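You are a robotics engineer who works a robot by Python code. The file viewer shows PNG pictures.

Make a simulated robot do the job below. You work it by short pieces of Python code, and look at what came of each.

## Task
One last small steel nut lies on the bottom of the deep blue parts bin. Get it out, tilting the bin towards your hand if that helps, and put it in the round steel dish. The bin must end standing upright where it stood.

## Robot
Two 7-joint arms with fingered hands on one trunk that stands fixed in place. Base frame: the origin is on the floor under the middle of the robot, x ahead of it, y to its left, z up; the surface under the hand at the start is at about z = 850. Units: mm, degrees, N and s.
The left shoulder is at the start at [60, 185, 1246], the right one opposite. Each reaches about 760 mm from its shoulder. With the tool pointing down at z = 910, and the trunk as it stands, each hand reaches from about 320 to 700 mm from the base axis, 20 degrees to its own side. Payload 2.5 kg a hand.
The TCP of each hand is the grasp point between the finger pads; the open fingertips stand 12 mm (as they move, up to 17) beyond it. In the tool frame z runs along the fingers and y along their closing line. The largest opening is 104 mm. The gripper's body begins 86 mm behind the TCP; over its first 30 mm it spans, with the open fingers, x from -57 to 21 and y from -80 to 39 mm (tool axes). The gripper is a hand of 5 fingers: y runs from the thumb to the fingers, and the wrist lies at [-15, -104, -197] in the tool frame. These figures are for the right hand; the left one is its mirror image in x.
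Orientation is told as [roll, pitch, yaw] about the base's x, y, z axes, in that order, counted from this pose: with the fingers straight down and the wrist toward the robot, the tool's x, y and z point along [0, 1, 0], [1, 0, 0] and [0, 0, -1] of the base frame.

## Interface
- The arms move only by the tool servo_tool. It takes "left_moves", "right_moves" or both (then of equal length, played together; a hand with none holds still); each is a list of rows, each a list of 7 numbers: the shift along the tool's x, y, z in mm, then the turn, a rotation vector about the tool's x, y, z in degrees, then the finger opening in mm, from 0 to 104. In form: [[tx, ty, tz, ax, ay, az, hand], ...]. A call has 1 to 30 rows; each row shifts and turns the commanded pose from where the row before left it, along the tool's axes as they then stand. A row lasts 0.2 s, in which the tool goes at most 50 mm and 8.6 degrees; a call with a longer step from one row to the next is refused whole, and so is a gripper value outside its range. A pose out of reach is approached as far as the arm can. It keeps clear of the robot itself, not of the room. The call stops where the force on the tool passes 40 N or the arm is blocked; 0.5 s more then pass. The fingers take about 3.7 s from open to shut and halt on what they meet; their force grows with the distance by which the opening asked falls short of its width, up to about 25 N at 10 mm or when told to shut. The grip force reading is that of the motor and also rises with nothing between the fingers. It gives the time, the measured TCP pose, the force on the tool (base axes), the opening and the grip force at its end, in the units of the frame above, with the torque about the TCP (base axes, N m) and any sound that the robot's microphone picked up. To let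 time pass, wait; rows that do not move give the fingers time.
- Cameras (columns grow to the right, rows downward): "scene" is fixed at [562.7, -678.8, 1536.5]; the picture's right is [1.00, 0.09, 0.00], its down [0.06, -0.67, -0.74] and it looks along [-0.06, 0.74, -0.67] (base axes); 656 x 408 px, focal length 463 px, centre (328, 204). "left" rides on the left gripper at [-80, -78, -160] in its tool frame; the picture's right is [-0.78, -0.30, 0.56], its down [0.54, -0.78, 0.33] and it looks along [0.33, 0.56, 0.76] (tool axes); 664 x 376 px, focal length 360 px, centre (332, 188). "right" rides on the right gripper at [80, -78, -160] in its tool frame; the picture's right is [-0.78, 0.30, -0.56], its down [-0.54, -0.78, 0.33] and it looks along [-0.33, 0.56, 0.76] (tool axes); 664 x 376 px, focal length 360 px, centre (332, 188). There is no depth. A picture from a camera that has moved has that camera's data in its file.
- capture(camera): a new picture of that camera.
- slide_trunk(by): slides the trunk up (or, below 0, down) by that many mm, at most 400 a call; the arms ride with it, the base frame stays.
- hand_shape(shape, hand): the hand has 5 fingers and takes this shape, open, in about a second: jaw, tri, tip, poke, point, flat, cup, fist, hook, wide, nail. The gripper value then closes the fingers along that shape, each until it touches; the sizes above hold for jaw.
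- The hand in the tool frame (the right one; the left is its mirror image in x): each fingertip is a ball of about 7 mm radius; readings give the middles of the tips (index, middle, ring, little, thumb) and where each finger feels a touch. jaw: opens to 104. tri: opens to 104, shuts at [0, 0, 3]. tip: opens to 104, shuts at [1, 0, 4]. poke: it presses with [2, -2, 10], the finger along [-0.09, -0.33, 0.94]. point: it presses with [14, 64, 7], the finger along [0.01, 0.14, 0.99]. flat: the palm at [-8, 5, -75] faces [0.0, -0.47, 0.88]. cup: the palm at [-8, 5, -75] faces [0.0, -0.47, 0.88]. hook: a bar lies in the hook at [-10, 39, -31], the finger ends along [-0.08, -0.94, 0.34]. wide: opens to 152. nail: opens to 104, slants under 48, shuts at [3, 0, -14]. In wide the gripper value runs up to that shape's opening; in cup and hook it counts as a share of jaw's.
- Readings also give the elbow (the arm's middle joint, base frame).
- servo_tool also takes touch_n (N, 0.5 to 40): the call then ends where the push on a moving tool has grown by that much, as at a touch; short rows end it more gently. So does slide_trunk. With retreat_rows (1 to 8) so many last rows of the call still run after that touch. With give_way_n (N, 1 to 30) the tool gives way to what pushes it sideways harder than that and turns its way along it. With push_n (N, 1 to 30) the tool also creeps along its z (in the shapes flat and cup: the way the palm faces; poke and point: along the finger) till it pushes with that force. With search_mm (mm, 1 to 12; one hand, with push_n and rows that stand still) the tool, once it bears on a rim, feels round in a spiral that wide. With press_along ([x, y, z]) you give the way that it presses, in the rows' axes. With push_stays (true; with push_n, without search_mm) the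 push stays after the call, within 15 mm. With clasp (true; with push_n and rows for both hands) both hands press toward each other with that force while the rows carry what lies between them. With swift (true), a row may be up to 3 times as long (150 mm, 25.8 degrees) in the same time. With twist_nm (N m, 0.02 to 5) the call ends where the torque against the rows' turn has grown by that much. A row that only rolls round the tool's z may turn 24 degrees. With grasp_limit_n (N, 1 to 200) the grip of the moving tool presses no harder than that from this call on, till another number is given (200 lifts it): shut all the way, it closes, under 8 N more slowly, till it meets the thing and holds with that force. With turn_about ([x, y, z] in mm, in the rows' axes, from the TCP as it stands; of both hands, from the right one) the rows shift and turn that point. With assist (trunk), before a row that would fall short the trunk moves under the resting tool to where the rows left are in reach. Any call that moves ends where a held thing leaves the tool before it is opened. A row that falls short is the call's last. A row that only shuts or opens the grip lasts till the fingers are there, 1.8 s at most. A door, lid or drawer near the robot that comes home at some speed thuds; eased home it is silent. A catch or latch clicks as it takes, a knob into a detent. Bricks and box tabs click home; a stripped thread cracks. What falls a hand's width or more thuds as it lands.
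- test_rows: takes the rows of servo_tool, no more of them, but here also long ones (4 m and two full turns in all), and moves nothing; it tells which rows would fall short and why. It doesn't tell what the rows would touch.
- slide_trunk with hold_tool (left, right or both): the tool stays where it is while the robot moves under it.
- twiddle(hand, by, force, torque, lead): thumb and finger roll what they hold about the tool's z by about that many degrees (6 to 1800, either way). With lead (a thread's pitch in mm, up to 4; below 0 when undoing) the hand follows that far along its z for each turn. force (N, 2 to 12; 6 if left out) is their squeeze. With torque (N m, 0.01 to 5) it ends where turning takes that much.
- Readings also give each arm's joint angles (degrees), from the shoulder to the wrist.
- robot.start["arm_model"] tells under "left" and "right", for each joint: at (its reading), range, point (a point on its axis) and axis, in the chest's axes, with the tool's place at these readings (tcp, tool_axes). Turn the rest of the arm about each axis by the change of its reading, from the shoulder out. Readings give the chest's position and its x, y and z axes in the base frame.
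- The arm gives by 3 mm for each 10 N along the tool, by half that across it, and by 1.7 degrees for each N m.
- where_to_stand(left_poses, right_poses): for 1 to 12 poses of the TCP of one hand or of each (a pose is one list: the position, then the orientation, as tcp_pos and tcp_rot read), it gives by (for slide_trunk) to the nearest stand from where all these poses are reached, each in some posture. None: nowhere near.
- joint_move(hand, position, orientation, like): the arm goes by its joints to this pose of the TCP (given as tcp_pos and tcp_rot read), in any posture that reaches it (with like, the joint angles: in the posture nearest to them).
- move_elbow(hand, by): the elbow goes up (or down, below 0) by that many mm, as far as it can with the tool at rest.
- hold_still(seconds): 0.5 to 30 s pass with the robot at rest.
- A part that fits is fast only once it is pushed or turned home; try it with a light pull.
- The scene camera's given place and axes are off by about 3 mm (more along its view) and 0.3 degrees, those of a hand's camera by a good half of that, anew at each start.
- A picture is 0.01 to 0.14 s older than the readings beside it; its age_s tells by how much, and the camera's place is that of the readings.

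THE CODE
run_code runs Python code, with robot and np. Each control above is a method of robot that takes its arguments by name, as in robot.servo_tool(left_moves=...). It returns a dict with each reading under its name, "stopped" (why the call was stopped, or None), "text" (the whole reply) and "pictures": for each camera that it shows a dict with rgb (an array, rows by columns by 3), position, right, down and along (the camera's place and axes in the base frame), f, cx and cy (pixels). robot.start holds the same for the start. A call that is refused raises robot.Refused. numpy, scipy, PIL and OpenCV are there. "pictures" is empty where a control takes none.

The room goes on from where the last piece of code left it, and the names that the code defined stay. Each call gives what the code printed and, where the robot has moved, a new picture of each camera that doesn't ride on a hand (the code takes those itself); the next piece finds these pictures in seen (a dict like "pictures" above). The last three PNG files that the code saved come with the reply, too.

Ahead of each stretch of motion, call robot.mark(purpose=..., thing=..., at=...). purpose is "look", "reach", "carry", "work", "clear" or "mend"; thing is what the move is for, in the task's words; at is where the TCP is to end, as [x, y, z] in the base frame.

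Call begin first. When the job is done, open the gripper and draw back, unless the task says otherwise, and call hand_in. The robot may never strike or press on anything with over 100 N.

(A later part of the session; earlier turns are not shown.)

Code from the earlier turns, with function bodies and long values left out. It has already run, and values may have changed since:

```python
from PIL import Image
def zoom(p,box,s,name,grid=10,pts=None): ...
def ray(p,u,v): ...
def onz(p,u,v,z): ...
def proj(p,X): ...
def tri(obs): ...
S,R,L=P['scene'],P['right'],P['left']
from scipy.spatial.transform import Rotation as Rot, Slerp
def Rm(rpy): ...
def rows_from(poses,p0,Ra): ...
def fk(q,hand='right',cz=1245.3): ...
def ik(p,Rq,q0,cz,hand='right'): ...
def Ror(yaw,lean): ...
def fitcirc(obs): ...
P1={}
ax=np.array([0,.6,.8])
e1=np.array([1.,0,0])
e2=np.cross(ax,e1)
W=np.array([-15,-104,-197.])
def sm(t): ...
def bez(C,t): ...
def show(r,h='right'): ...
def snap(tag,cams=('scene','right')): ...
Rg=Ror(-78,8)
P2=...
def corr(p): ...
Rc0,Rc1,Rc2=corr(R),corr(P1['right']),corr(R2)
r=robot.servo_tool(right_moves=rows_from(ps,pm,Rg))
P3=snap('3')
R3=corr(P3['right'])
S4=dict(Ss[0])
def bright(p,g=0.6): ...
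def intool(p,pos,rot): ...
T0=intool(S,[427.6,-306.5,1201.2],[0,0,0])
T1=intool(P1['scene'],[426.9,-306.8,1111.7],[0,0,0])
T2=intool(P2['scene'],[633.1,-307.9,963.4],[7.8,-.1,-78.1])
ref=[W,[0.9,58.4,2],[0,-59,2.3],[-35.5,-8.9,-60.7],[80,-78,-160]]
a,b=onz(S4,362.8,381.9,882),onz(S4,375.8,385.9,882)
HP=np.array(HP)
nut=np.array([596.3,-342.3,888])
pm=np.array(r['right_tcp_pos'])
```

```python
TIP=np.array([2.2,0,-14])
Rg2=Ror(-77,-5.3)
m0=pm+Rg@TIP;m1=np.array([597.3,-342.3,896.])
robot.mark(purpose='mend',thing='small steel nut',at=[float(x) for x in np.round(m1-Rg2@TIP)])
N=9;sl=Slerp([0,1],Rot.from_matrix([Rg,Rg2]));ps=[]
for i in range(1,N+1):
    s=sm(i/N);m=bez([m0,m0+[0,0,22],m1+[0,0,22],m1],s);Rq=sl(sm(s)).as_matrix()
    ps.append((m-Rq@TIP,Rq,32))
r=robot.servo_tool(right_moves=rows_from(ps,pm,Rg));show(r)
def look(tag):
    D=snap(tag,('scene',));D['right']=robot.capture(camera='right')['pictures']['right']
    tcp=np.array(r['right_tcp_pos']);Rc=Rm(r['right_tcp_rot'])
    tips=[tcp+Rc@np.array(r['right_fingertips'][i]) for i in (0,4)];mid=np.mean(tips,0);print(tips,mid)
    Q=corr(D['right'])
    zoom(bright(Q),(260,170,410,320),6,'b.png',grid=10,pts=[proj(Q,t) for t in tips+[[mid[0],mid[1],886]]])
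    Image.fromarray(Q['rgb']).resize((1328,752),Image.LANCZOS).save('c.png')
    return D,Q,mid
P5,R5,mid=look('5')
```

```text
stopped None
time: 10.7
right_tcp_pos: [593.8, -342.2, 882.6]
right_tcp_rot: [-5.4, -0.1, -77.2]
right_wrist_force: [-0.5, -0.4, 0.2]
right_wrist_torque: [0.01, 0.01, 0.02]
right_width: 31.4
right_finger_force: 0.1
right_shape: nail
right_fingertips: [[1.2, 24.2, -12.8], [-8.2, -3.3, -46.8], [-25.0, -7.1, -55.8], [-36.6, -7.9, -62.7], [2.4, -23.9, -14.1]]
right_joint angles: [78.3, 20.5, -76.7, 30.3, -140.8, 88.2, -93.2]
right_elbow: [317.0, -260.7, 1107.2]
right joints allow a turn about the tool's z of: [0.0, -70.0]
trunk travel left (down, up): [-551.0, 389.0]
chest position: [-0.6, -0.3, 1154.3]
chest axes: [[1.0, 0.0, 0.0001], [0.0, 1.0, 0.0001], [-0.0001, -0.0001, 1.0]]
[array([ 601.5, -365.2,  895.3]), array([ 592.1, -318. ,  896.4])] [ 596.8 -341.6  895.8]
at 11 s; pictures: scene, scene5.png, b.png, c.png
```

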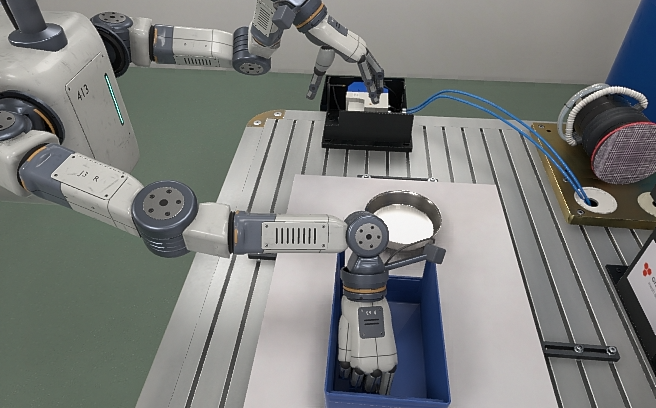

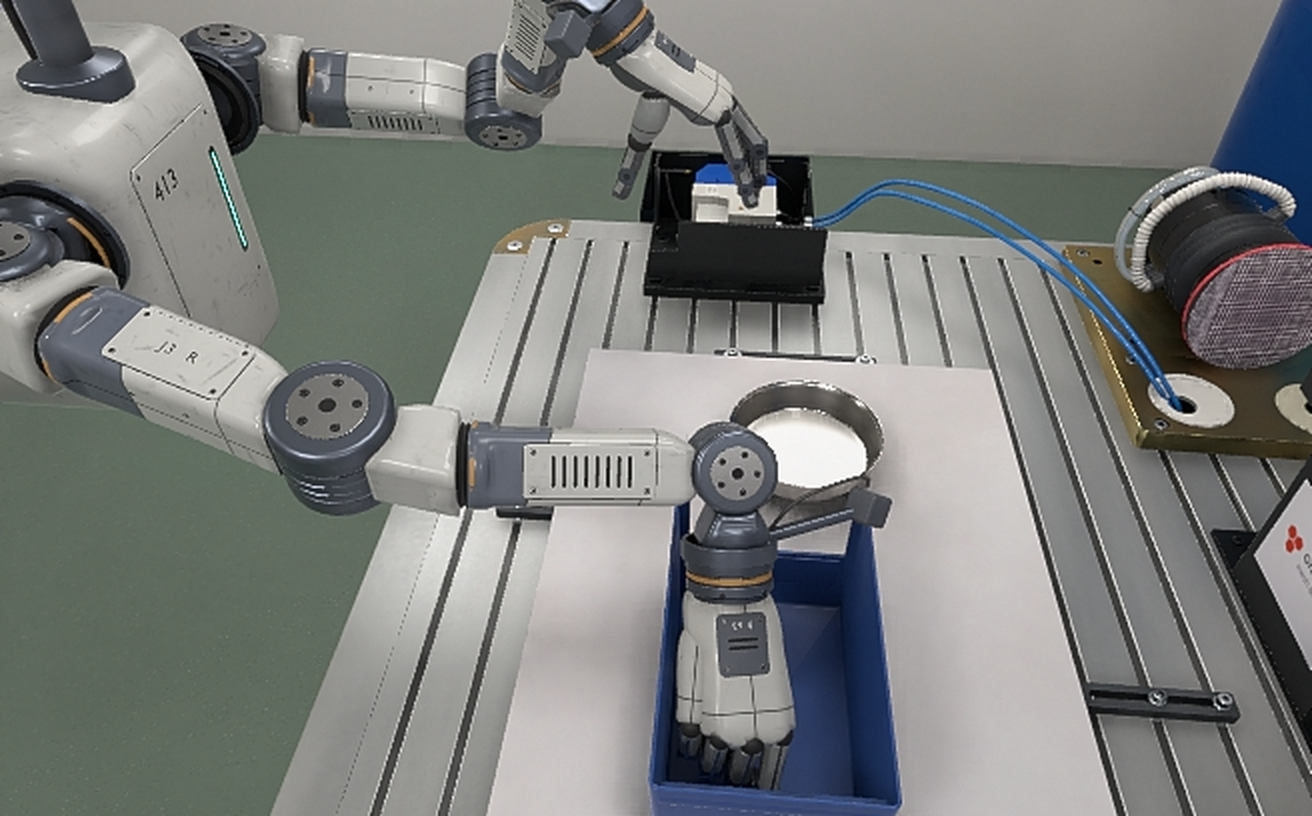

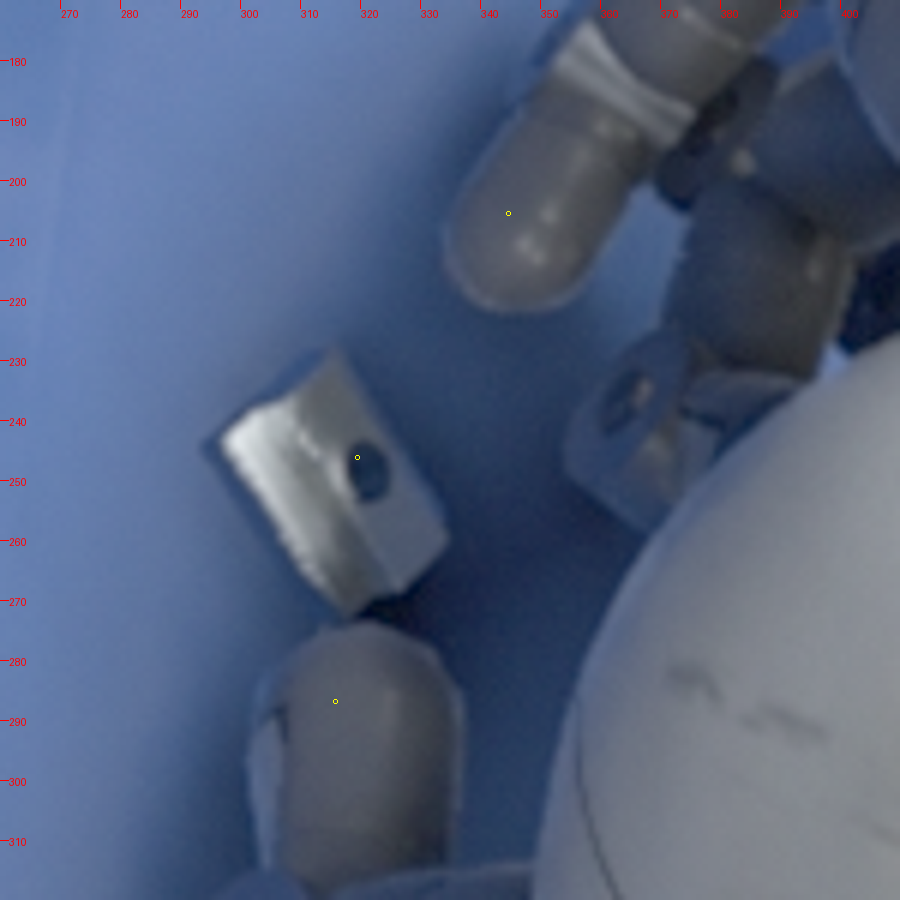

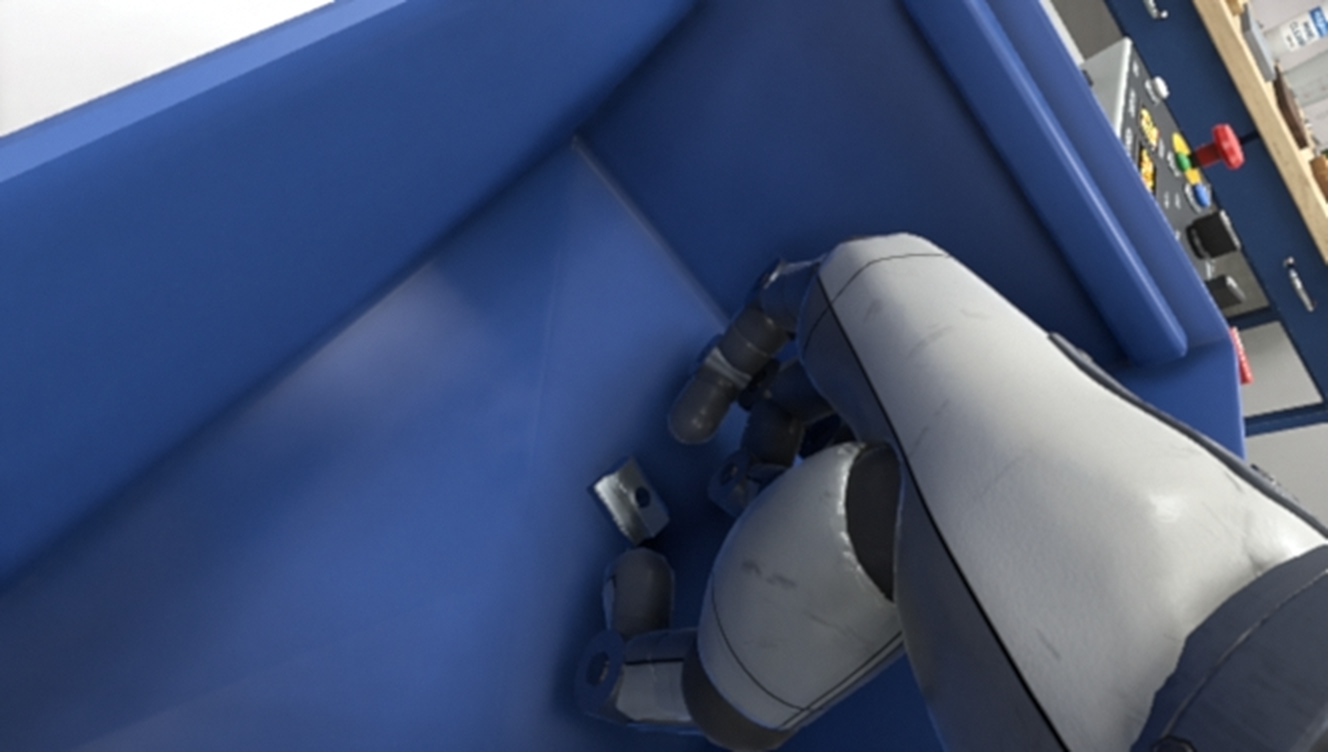

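```python
print(tri([(S4,371.1,377.4),(R5,321.3,248.5)]))
print('floor corner',tri([(Rc0,319,192.5),(Rc2,304,152.5),(R3,350.5,98.5),(R5,287.5,69)]))
for z in (880,883,886):
    print(z,onz(R5,321.3,248.5,z),[onz(R5,u,v,z) for u,v in [(315.5,227.5),(335,259.5),(317.5,273),(294,244)]])
zoom(bright(R5,0.8),(285,220,345,280),16,'a.png',grid=5)
```

```text
(array([ 596.8, -340.4,  888. ]), [array([-0.3, -0.2]), array([-0.5, -1. ])])
floor corner (array([ 676.7, -420.4,  877.6]), [array([-1.8,  0.6]), array([ 0.2, -0.8]), array([ 0.6, -2.3]), array([-0.1, -1.8])])
880 [ 592.5 -345.4  880. ] [array([ 602.2, -352.1,  880. ]), array([ 581.8, -346.9,  880. ]), array([ 586.8, -333.1,  880. ]), array([ 607. , -335.2,  880. ])]
883 [ 593.9 -343.4  883. ] [array([ 603.5, -350. ,  883. ]), array([ 583.4, -344.9,  883. ]), array([ 588.3, -331.4,  883. ]), array([ 608.1, -333.5,  883. ])]
886 [ 595.3 -341.5  886. ] [array([ 604.7, -347.9,  886. ]), array([ 585. , -342.9,  886. ]), array([ 589.8, -329.7,  886. ]), array([ 609.3, -331.7,  886. ])]
at 11 s; pictures: a.png
```

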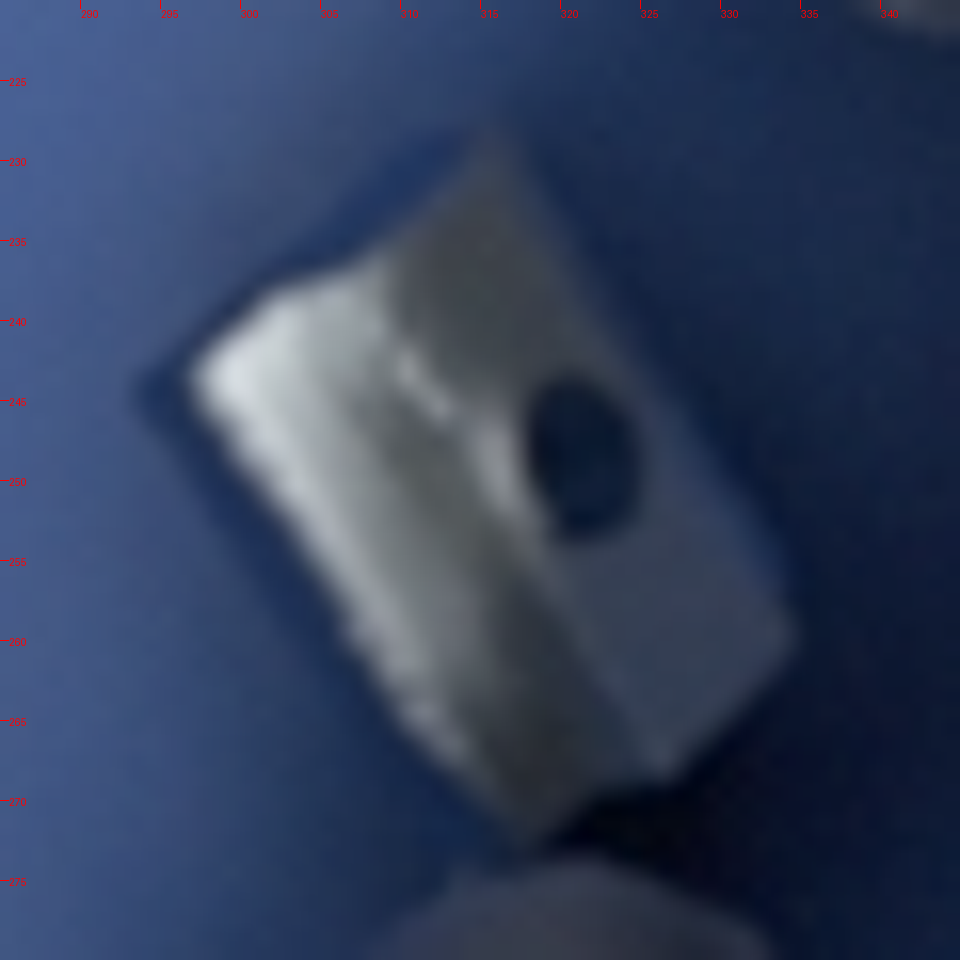

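```python
robot.mark(purpose='reach',thing='small steel nut',at=[593,-342,873])
r=robot.servo_tool(right_moves=[[0,0,3,0,0,0,32],[0,0,0,0,0,0,32],[0,0,0,0,0,0,32]],push_n=3);show(r)
if r['stopped'] is None and r['right_tcp_pos'][2]<877:
    r=robot.servo_tool(right_moves=[[0,0,0,0,0,0,0]]*2,push_n=3,grasp_limit_n=5);show(r)
P6,R6,mid=look('6')
```

```text
stopped None
time: 11.7
right_tcp_pos: [592.9, -342.7, 876.8]
right_tcp_rot: [-5.4, -0.1, -77.2]
right_wrist_force: [0.6, 0.1, 0.6]
right_mean force: [-0.05, -0.13, -0.13]
right_wrist_torque: [0.01, -0.01, 0.04]
right_width: 31.4
right_finger_force: 0.0
right_shape: nail
right_fingertips: [[1.2, 24.2, -12.8], [-8.2, -3.3, -46.8], [-25.0, -7.1, -55.8], [-36.6, -7.9, -62.7], [2.4, -23.9, -14.1]]
right_joint angles: [77.6, 20.3, -76.8, 30.0, -140.8, 87.5, -92.9]
right_elbow: [315.0, -261.7, 1104.9]
right joints allow a turn about the tool's z of: [0.0, -70.0]
trunk travel left (down, up): [-551.0, 389.0]
chest position: [-0.5, -0.3, 1154.3]
chest axes: [[1.0, 0.0, 0.0], [0.0, 1.0, 0.0001], [0.0, -0.0001, 1.0]]
stopped None
time: 14.2
right_tcp_pos: [593.0, -342.8, 876.3]
right_tcp_rot: [-5.3, -0.2, -77.1]
right_wrist_force: [-0.8, 1.3, 4.1]
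right_mean force: [-0.78, -0.06, 3.5]
right_wrist_torque: [0.01, -0.01, -0.02]
right_width: 2.3
right_finger_force: 5.2
right_shape: nail
right_fingertips: [[4.3, 4.8, -14.4], [-8.9, -3.9, -55.5], [-25.0, -6.5, -62.5], [-36.4, -6.9, -67.7], [2.7, -12.9, -14.9]]
right_touch: [[2.3, -0.4, -8.5], -, -, -, [-0.8, -7.6, -8.3]]
right_joint angles: [77.6, 20.1, -76.8, 29.5, -140.8, 87.2, -92.9]
right_elbow: [315.0, -261.7, 1104.9]
right joints allow a turn about the tool's z of: [0.0, -70.0]
trunk travel left (down, up): [-551.0, 389.0]
chest position: [-0.9, 0.0, 1154.3]
chest axes: [[1.0, 0.0, 0.0004], [0.0, 1.0, -0.0002], [-0.0004, 0.0002, 1.0]]
[array([ 599.5, -346.2,  890.3]), array([ 594.1, -329.3,  890.8])] [ 596.8 -337.7  890.5]
at 14 s; pictures: scene, scene6.png, b.png, c.png
```

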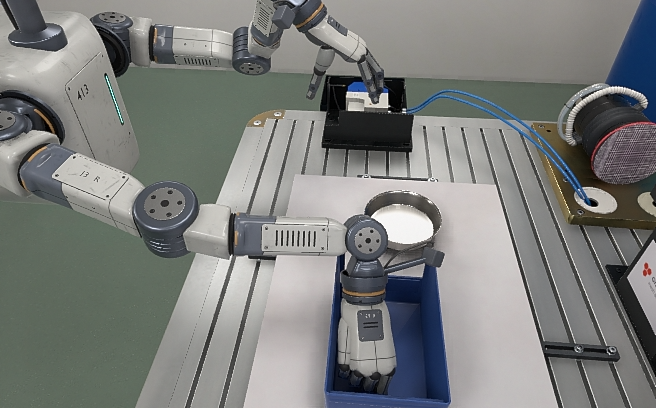

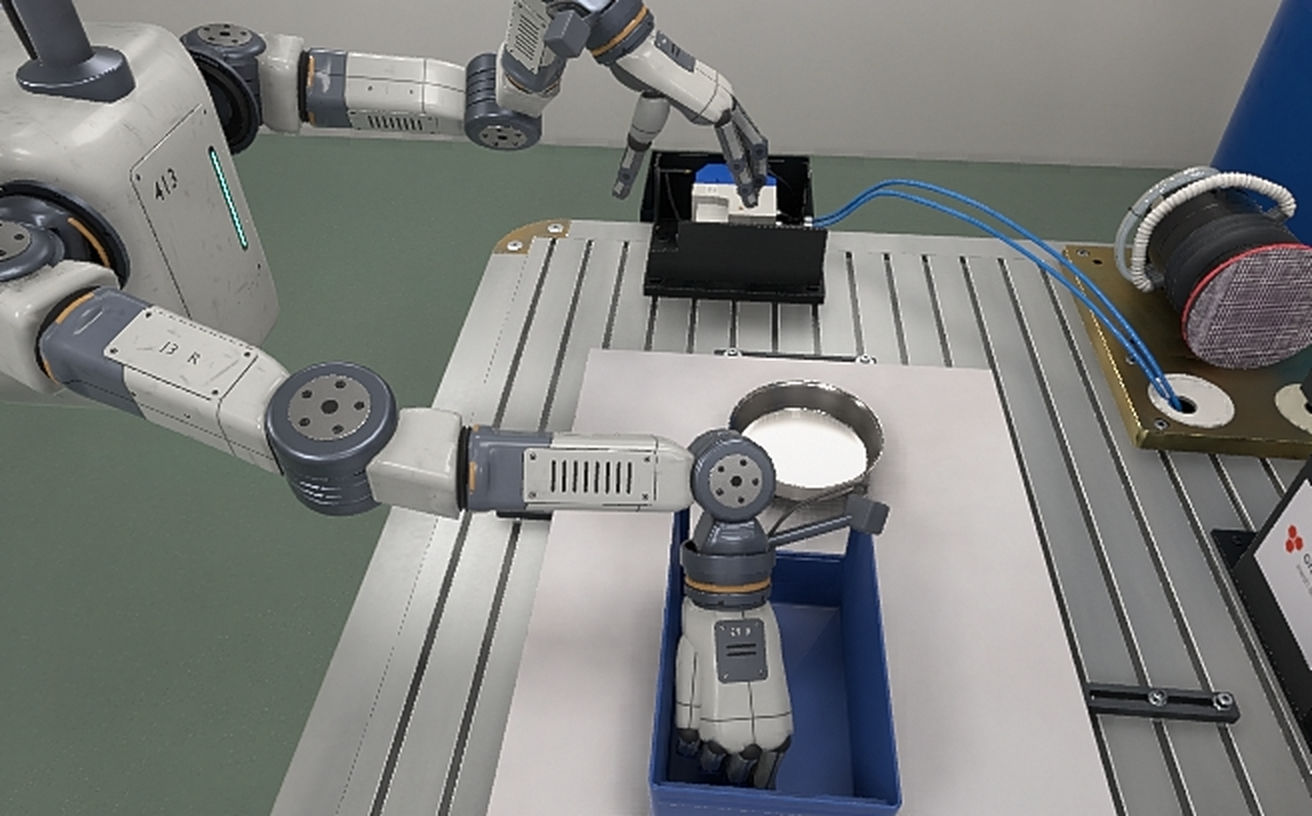

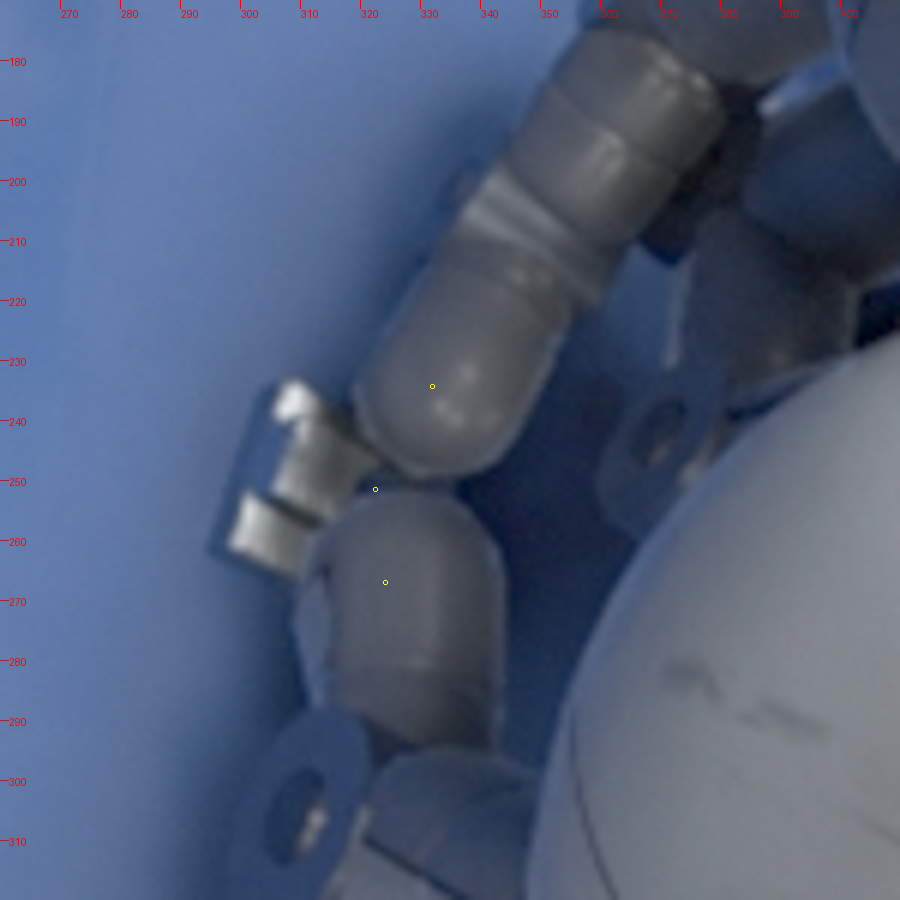

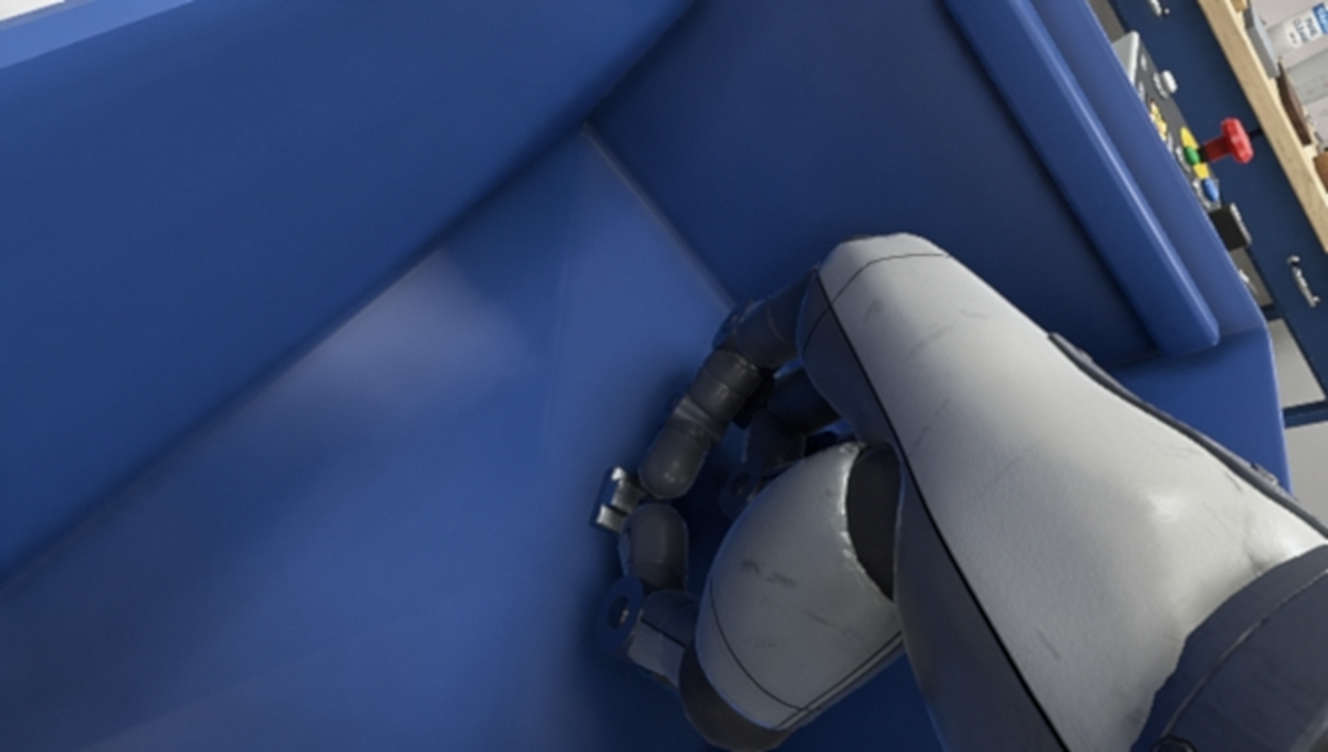

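```python
tcp=np.array(r['right_tcp_pos']);Rc=Rm(r['right_tcp_rot'])
print([Rc.T@(onz(R6,u,v,z)-tcp) for u,v,z in [(294.5,262,879),(305,252,885),(310,240,885)]])
robot.mark(purpose='mend',thing='small steel nut',at=[592,-339,871])
r=robot.servo_tool(right_moves=[[0,0,-1.5,0,0,0,27],[0,0,0,0,0,0,27],[0,-3,0,0,0,0,27]]);show(r)
r=robot.servo_tool(right_moves=[[0,0,2,0,0,0,27]]+[[0,0,0,0,0,0,27]]*5,push_n=3);show(r)
P7,R7,mid=look('7')
```

```text
[array([ 13.6, -13.7,  -4. ]), array([ 12.8,  -9. , -10. ]), array([12.6, -2.1, -9.9])]
stopped None
time: 15.3
right_tcp_pos: [592.4, -339.8, 875.9]
right_tcp_rot: [-5.4, -0.1, -77.2]
right_wrist_force: [-1.0, 0.2, 0.0]
right_wrist_torque: [0.03, -0.03, 0.01]
right_width: 27.4
right_finger_force: 0.0
right_shape: nail
right_fingertips: [[2.1, 20.4, -14.4], [-9.3, -3.4, -48.9], [-25.0, -7.2, -57.8], [-35.8, -8.5, -65.4], [2.3, -21.4, -15.2]]
right_joint angles: [77.4, 20.4, -76.9, 30.8, -140.8, 87.8, -92.2]
right_elbow: [313.8, -263.4, 1102.6]
right joints allow a turn about the tool's z of: [0.0, -80.0]
trunk travel left (down, up): [-550.0, 390.0]
chest position: [-0.4, -0.2, 1154.3]
chest axes: [[1.0, 0.0, -0.0001], [0.0, 1.0, 0.0], [0.0001, 0.0, 1.0]]
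stopped None
time: 17.0
right_tcp_pos: [592.0, -339.1, 868.0]
right_tcp_rot: [-5.3, -0.1, -77.2]
right_wrist_force: [0.0, 0.0, 2.6]
right_mean force: [-0.1, 0.04, 1.39]
right_wrist_torque: [-0.07, 0.0, -0.02]
right_width: 27.6
right_finger_force: 0.1
right_shape: nail
right_fingertips: [[2.1, 20.4, -14.4], [-9.2, -3.9, -47.4], [-25.3, -6.6, -56.0], [-35.4, -8.4, -61.9], [2.3, -21.4, -15.2]]
right_touch: [[6.5, 15.2, -6.9], -, -, -, [3.1, -21.3, -6.4]]
right_joint angles: [76.8, 19.8, -77.1, 29.7, -140.9, 86.8, -91.9]
right_elbow: [314.8, -258.4, 1100.2]
right joints allow a turn about the tool's z of: [0.0, -80.0]
trunk travel left (down, up): [-550.0, 390.0]
chest position: [-0.8, -0.1, 1154.3]
chest axes: [[1.0, 0.0, 0.0003], [0.0, 1.0, -0.0002], [-0.0003, 0.0002, 1.0]]
[array([ 599.9, -358.2,  882.2]), array([ 590.9, -317.4,  882.9])] [ 595.4 -337.8  882.5]
at 17 s; pictures: scene, scene7.png, b.png, c.png
```

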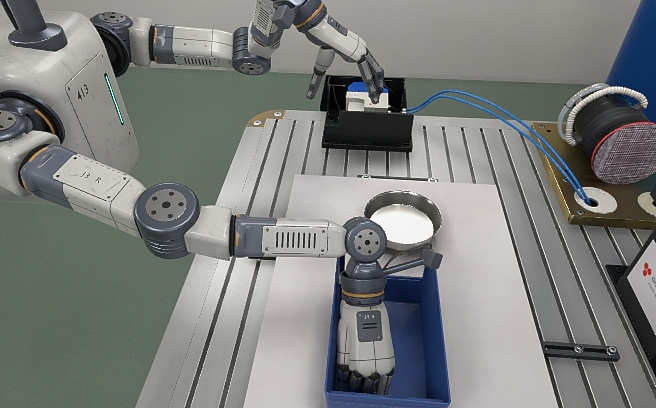

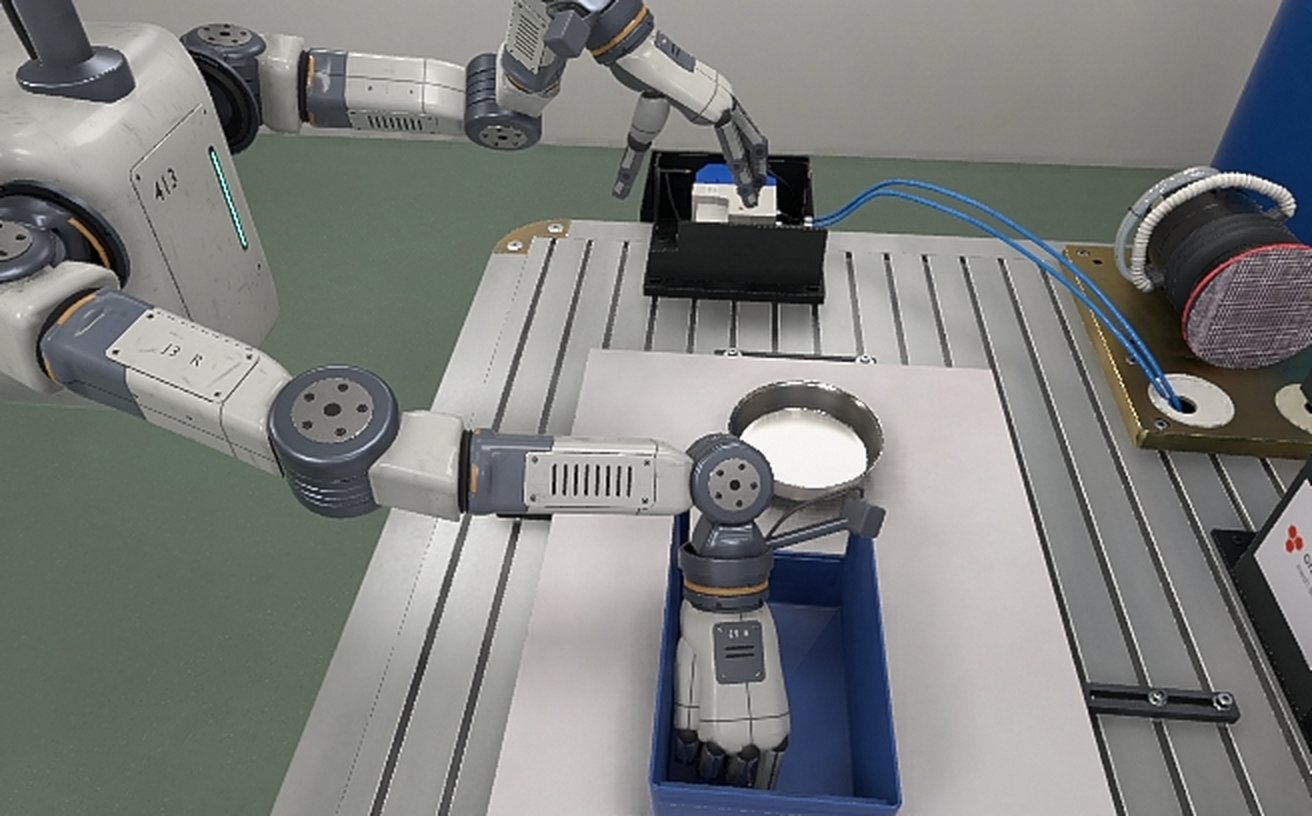

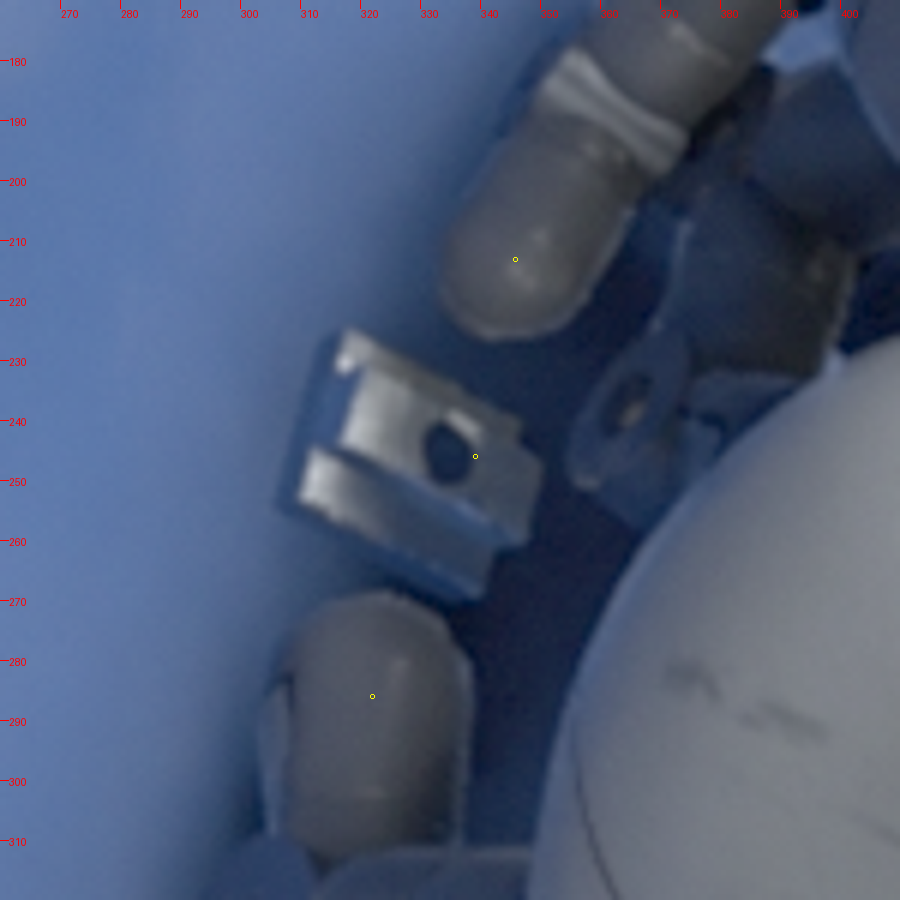

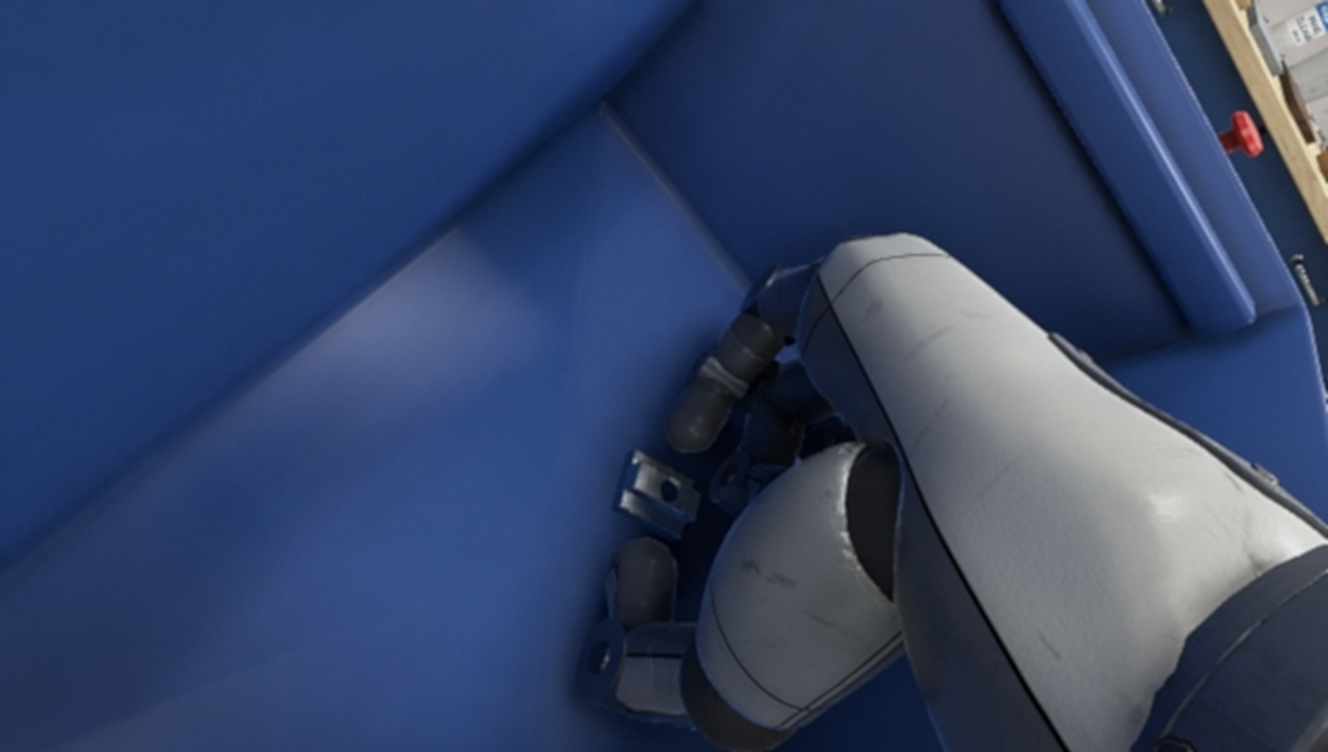

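```python
robot.mark(purpose='reach',thing='small steel nut',at=[592,-339,868])
r=robot.servo_tool(right_moves=[[0,0,0,0,0,0,0]],push_n=3,grasp_limit_n=5);show(r)
if r['right_width']>8:
    robot.mark(purpose='carry',thing='small steel nut',at=[595,-339,892])
    pm=np.array(r['right_tcp_pos'])
    r=robot.servo_tool(right_moves=rows_from([(pm+[0.3,0,8],Rg2,0),(pm+[1.2,0,16],Rg2,0),(pm+[3,0,24],Rg2,0)],pm,Rg2));show(r)
P8,R8,mid=look('8')
```

```text
stopped None
time: 18.5
right_tcp_pos: [592.7, -338.6, 868.0]
right_tcp_rot: [-5.3, -0.1, -77.2]
right_wrist_force: [0.9, -0.3, 3.2]
right_wrist_torque: [0.01, -0.01, 0.01]
right_width: 11.6
right_finger_force: 4.7
right_shape: nail
right_fingertips: [[2.6, 12.0, -14.0], [-7.7, -4.0, -52.4], [-23.4, -7.2, -59.9], [-36.1, -8.0, -65.8], [2.8, -15.1, -14.9]]
right_touch: [[0.8, 7.5, -8.2], -, -, -, [4.0, -9.1, -10.0]]
right_joint angles: [76.9, 19.8, -77.1, 29.7, -140.8, 86.8, -92.0]
right_elbow: [315.6, -258.3, 1099.3]
right joints allow a turn about the tool's z of: [0.0, -80.0]
trunk travel left (down, up): [-550.0, 390.0]
chest position: [-0.7, -0.1, 1154.3]
chest axes: [[1.0, 0.0, 0.0003], [0.0, 1.0, -0.0001], [-0.0003, 0.0001, 1.0]]
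stopped None
time: 19.8
right_tcp_pos: [594.9, -339.6, 890.6]
right_tcp_rot: [-5.3, 0.0, -77.2]
right_wrist_force: [-0.2, 0.3, 0.6]
right_wrist_torque: [0.01, 0.01, -0.01]
right_width: 11.4
right_finger_force: 4.9
right_shape: nail
right_fingertips: [[4.2, 11.8, -14.5], [-7.6, -2.8, -57.1], [-25.2, -6.2, -64.8], [-36.7, -6.0, -70.5], [2.8, -15.1, -14.9]]
right_touch: [[0.2, 6.7, -7.8], -, -, -, [-1.3, -9.0, -7.6]]
right_joint angles: [79.3, 20.3, -77.1, 30.7, -140.3, 89.2, -93.3]
right_elbow: [316.2, -261.9, 1112.8]
right joints allow a turn about the tool's z of: [0.0, -80.0]
trunk travel left (down, up): [-550.0, 390.0]
chest position: [-0.5, -0.2, 1154.3]
chest axes: [[1.0, 0.0, 0.0], [0.0, 1.0, 0.0], [0.0, 0.0, 1.0]]
[array([ 602.9, -349.9,  904.7]), array([ 595.6, -324. ,  905.2])] [ 599.3 -336.9  904.9]
at 20 s; pictures: scene, scene8.png, b.png, c.png
```

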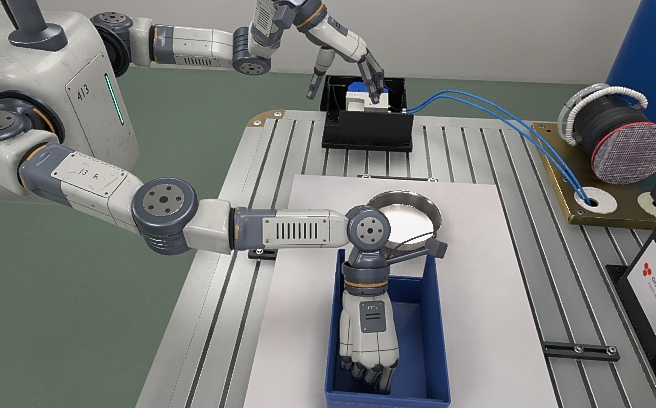

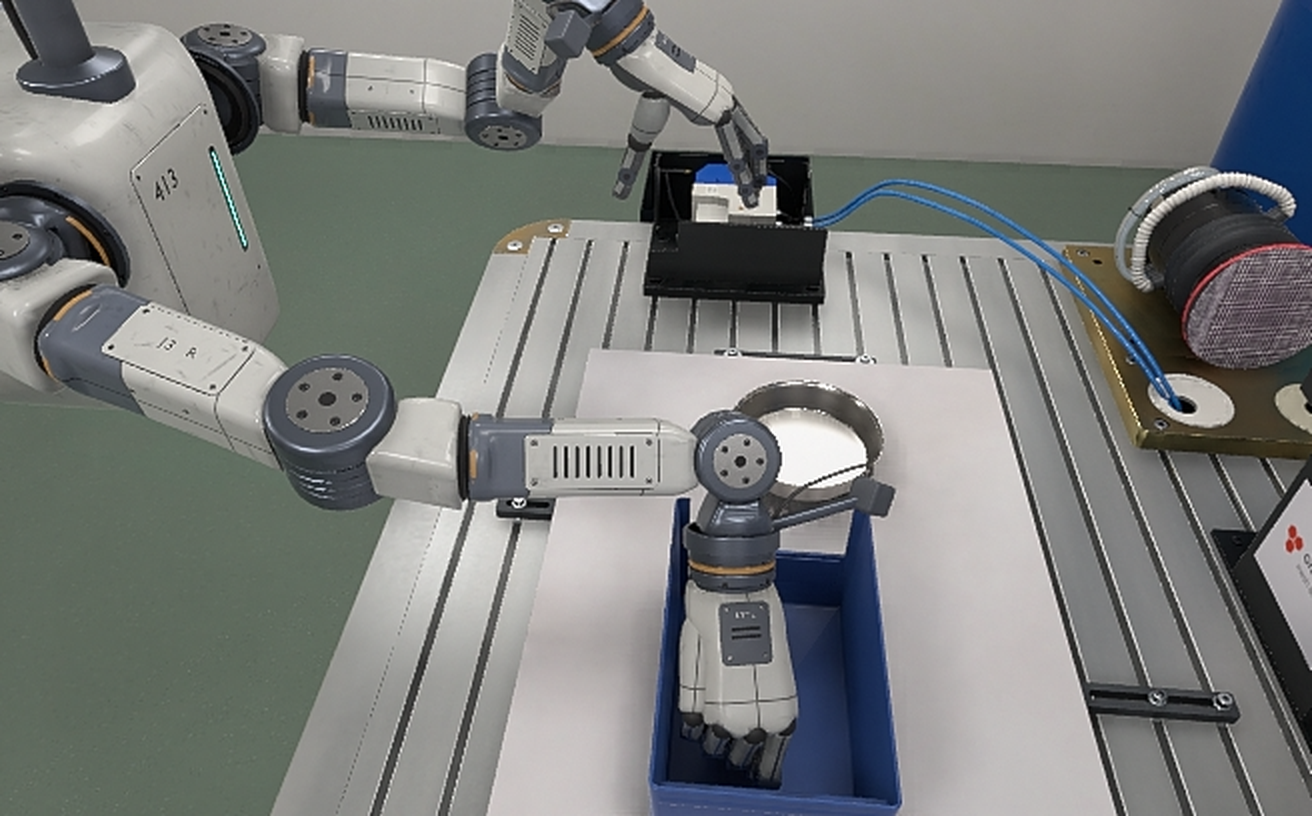

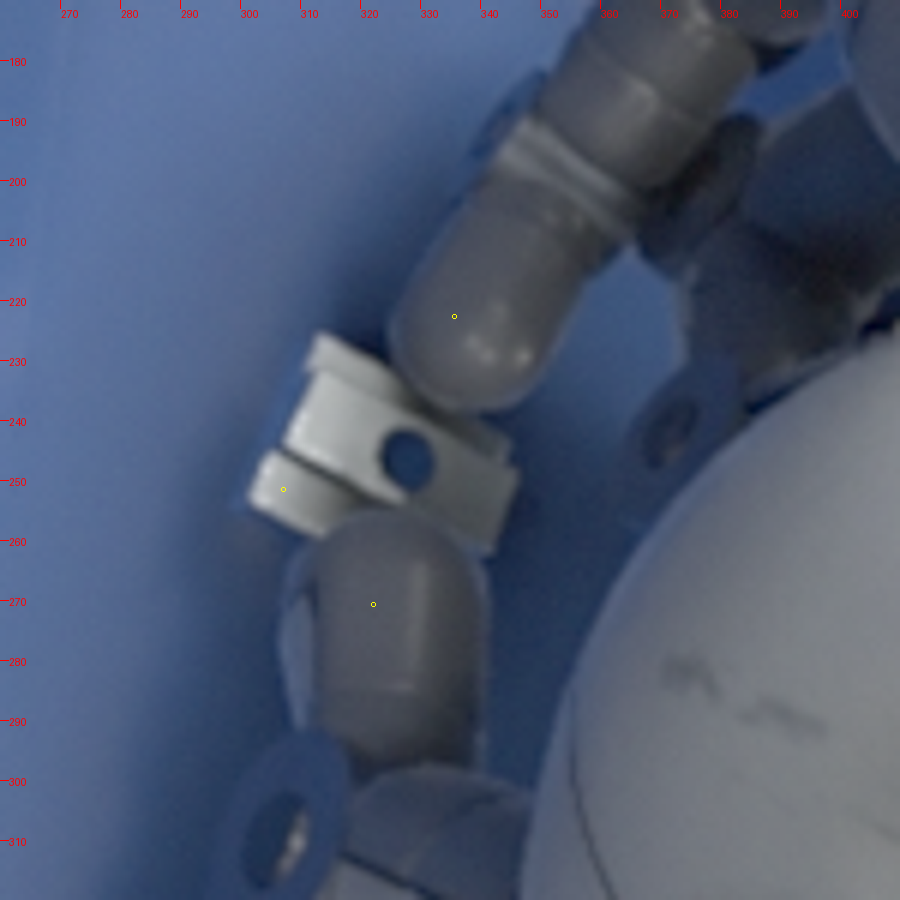

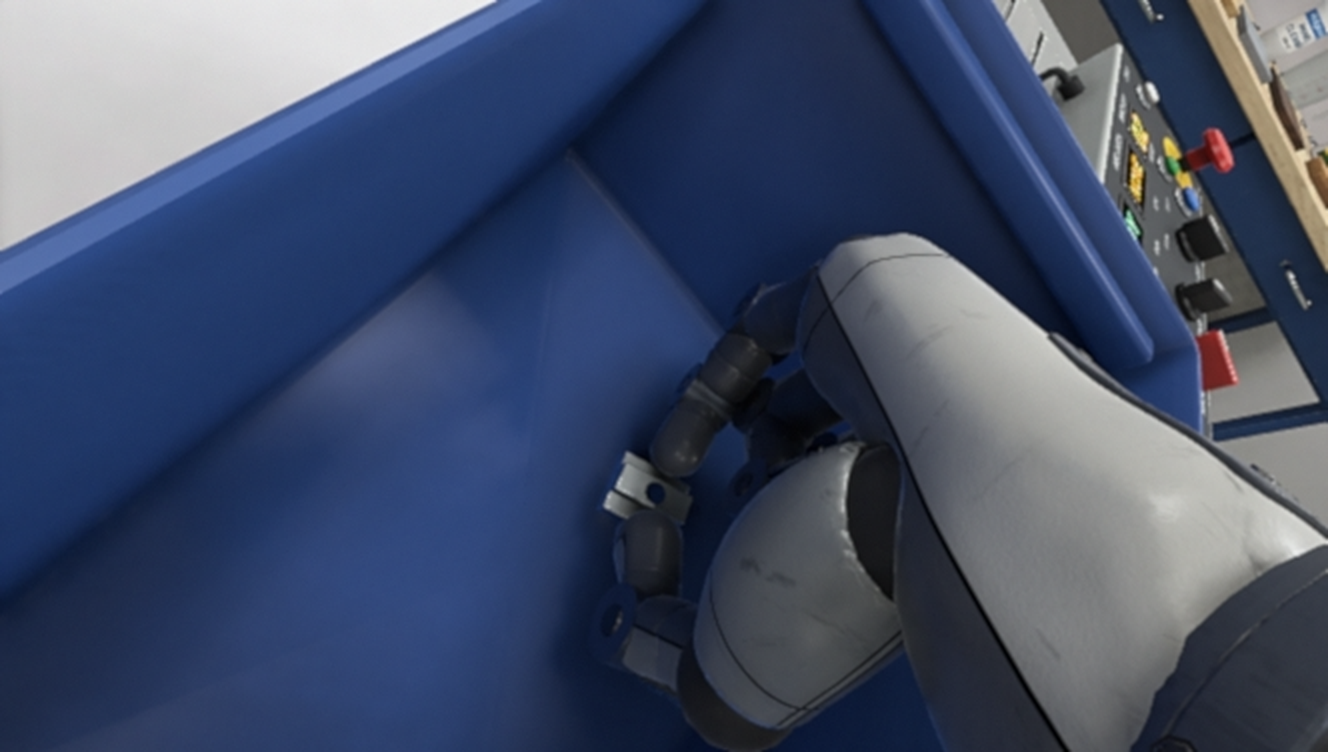

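```python
from scipy.interpolate import CubicSpline, PchipInterpolator
pm=np.array(r['right_tcp_pos'])
K=np.array([[*pm,-77,-5.3],[603,-332,945,-75,-2.5],[610,-305,998,-66,0],[616,-245,1020,-42,2],[624,-170,1015,-18,4],[637,-90,985,2,5],[646,-35,935,10,6],[648,-23,892,10,6]])
d=np.r_[0,np.cumsum(np.linalg.norm(np.diff(K[:,:3],axis=0),axis=1))];d/=d[-1]
sp=PchipInterpolator(d,K)
N=26;ps=[];q=np.array(r['right_joint angles'])
for i in range(1,N+1):
    t=i/N;k=sp(0.7*sm(t)+0.3*t);Rq=Ror(k[3],k[4]);ps.append((k[:3],Rq,0))
    q,e=ik(k[:3],Rq,q,1154.3)
    if i%2==0: print(k,'cam',k[:3]+Rq@[80,-78,-160],'reach',np.linalg.norm(k[:3]+Rq@W-[59.5,-185,1154.3]).round(),q)
rows=rows_from(ps,pm,Rg2)
print(np.round([[np.linalg.norm(x[:3]),np.linalg.norm(x[3:6])] for x in rows],1).max(0))
print(robot.test_rows(right_moves=rows_from(ps+[([648,-23,862],ps[-1][1],0)],pm,Rg2))['text'])
```

```text
[ 597.4 -338.7  906.9  -76.8   -4.4] cam [ 669.3 -241.7 1060.2] reach 519.0 [  80.7   21.9  -76.7   33.8 -140.1   90.8  -93.3]
[ 601.2 -334.8  932.1  -75.8   -3.1] cam [ 667.9 -237.4 1087.5] reach 515.0 [  82.9   23.6  -76.2   37.9 -139.8   93.1  -93.6]
[ 605.5 -325.8  964.9  -73.1   -1.6] cam [ 663.6 -226.6 1122.6] reach 509.0 [  85.7   25.4  -75.4   42.9 -139.2   95.6  -94.8]
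[ 610. -305.  998.  -66.    0.] cam [ 651.3 -201.2 1158. ] reach 497.0 [  88.3   27.5  -74.4   50.5 -138.    96.9  -98. ]
[ 614.1 -265.2 1017.1  -49.8    1.4] cam [ 621.9 -156.6 1179. ] reach 476.0 [  88.7   30.8  -73.    61.8 -135.    93.8 -105.7]
[ 618.7 -218.3 1019.2  -32.8    2.8] cam [ 592.2 -115.4 1182.9] reach 462.0 [  87.6   31.7  -71.6   68.1 -131.4   87.3 -115. ]
[ 623.9 -170.7 1015.1  -18.2    4. ] cam [ 571.2  -81.1 1180.3] reach 461.0 [  86.4   29.7  -70.5   68.9 -127.7   80.7 -124.6]
[ 630.9 -125.6 1002.6   -5.9    4.6] cam [ 560.2  -50.9 1168.5] reach 468.0 [  84.9   25.5  -70.    65.4 -124.4   74.2 -134.6]
[637.6 -86.6 983.    2.6   5.1] cam [ 556.7  -24.6 1149.5] reach 480.0 [  83.2   20.4  -70.    59.9 -122.2   68.7 -142.5]
[643.  -53.3 958.6   8.1   5.7] cam [ 556.8   -1.3 1125.8] reach 492.0 [  81.2   15.   -70.2   53.4 -120.8   63.6 -148.5]
[646.2 -33.9 932.7  10.    6. ] cam [ 558.4   14.4 1100.2] reach 501.0 [  79.1   11.1  -70.8   48.3 -121.    59.6 -150.8]
[647.5 -25.8 908.8  10.    6. ] cam [ 559.8   22.6 1076.3] reach 506.0 [  77.1    8.9  -71.6   45.1 -122.    56.4 -150.9]
[648. -23. 892.  10.   6.] cam [ 560.3   25.3 1059.5] reach 509.0 [  75.7    7.7  -72.1   43.  -122.5   54.2 -151.3]
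[24.3  9.5]
every row is in reach
right fingertips at the last pose, as now bent (base frame): [[659.0, -18.0, 877.0], [647.0, -36.0, 918.0], [647.0, -54.0, 924.0], [649.0, -67.0, 928.0], [633.0, -23.0, 878.0]]
at 20 s; pictures: scene
```

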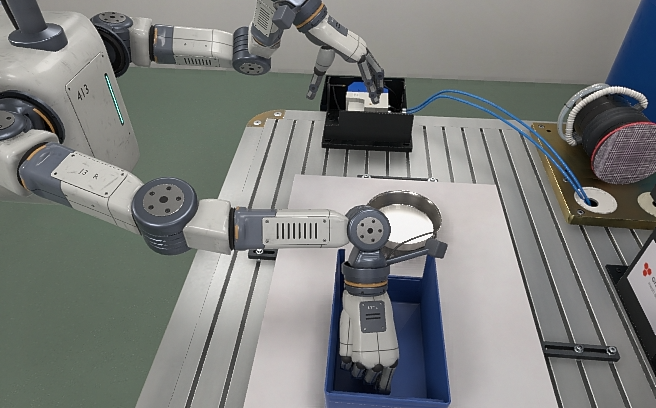

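```python
K[-1,:3]=[651,-22,892];K[-2,0]=648
sp=PchipInterpolator(d,K)
N=30;ps=[]
for i in range(1,N+1):
    t=i/N;k=sp(0.7*sm(t)+0.3*t);ps.append((k[:3],Ror(k[3],k[4]),0))
rows=rows_from(ps,pm,Rg2);Rd=ps[-1][1]
print(np.round([[np.linalg.norm(x[:3]),np.linalg.norm(x[3:6])] for x in rows],1).max(0))
robot.mark(purpose='carry',thing='small steel nut',at=[651,-22,868])
r=robot.servo_tool(right_moves=rows);show(r)
P9,R9,mid=look('9')
```

```text
[21.4  8.4]
stopped None
time: 26.1
right_tcp_pos: [651.0, -22.1, 891.7]
right_tcp_rot: [6.1, -0.2, 10.2]
right_wrist_force: [-0.2, -0.1, -0.2]
right_wrist_torque: [0.03, 0.02, 0.01]
right_width: 11.5
right_finger_force: 5.1
right_shape: nail
right_fingertips: [[4.2, 11.8, -14.5], [-7.6, -2.8, -57.1], [-25.2, -6.2, -64.8], [-36.7, -6.0, -70.5], [1.9, -14.4, -15.4]]
right_touch: [[-0.9, 7.1, -7.6], -, -, -, [-0.9, -8.6, -8.5]]
right_joint angles: [76.4, 6.6, -73.5, 40.4, -120.6, 52.9, -152.4]
right_elbow: [321.9, -195.6, 1095.6]
right joints allow a turn about the tool's z of: [30.0, -10.0]
trunk travel left (down, up): [-550.0, 390.0]
chest position: [-0.5, -0.2, 1154.2]
chest axes: [[1.0, 0.0, 0.0], [0.0, 1.0, 0.0], [0.0, 0.0, 1.0]]
[array([662.1, -17.4, 906.6]), array([636.7, -24.4, 907.2])] [649.4 -20.9 906.9]
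at 26 s; pictures: scene, scene9.png, b.png, c.png
```

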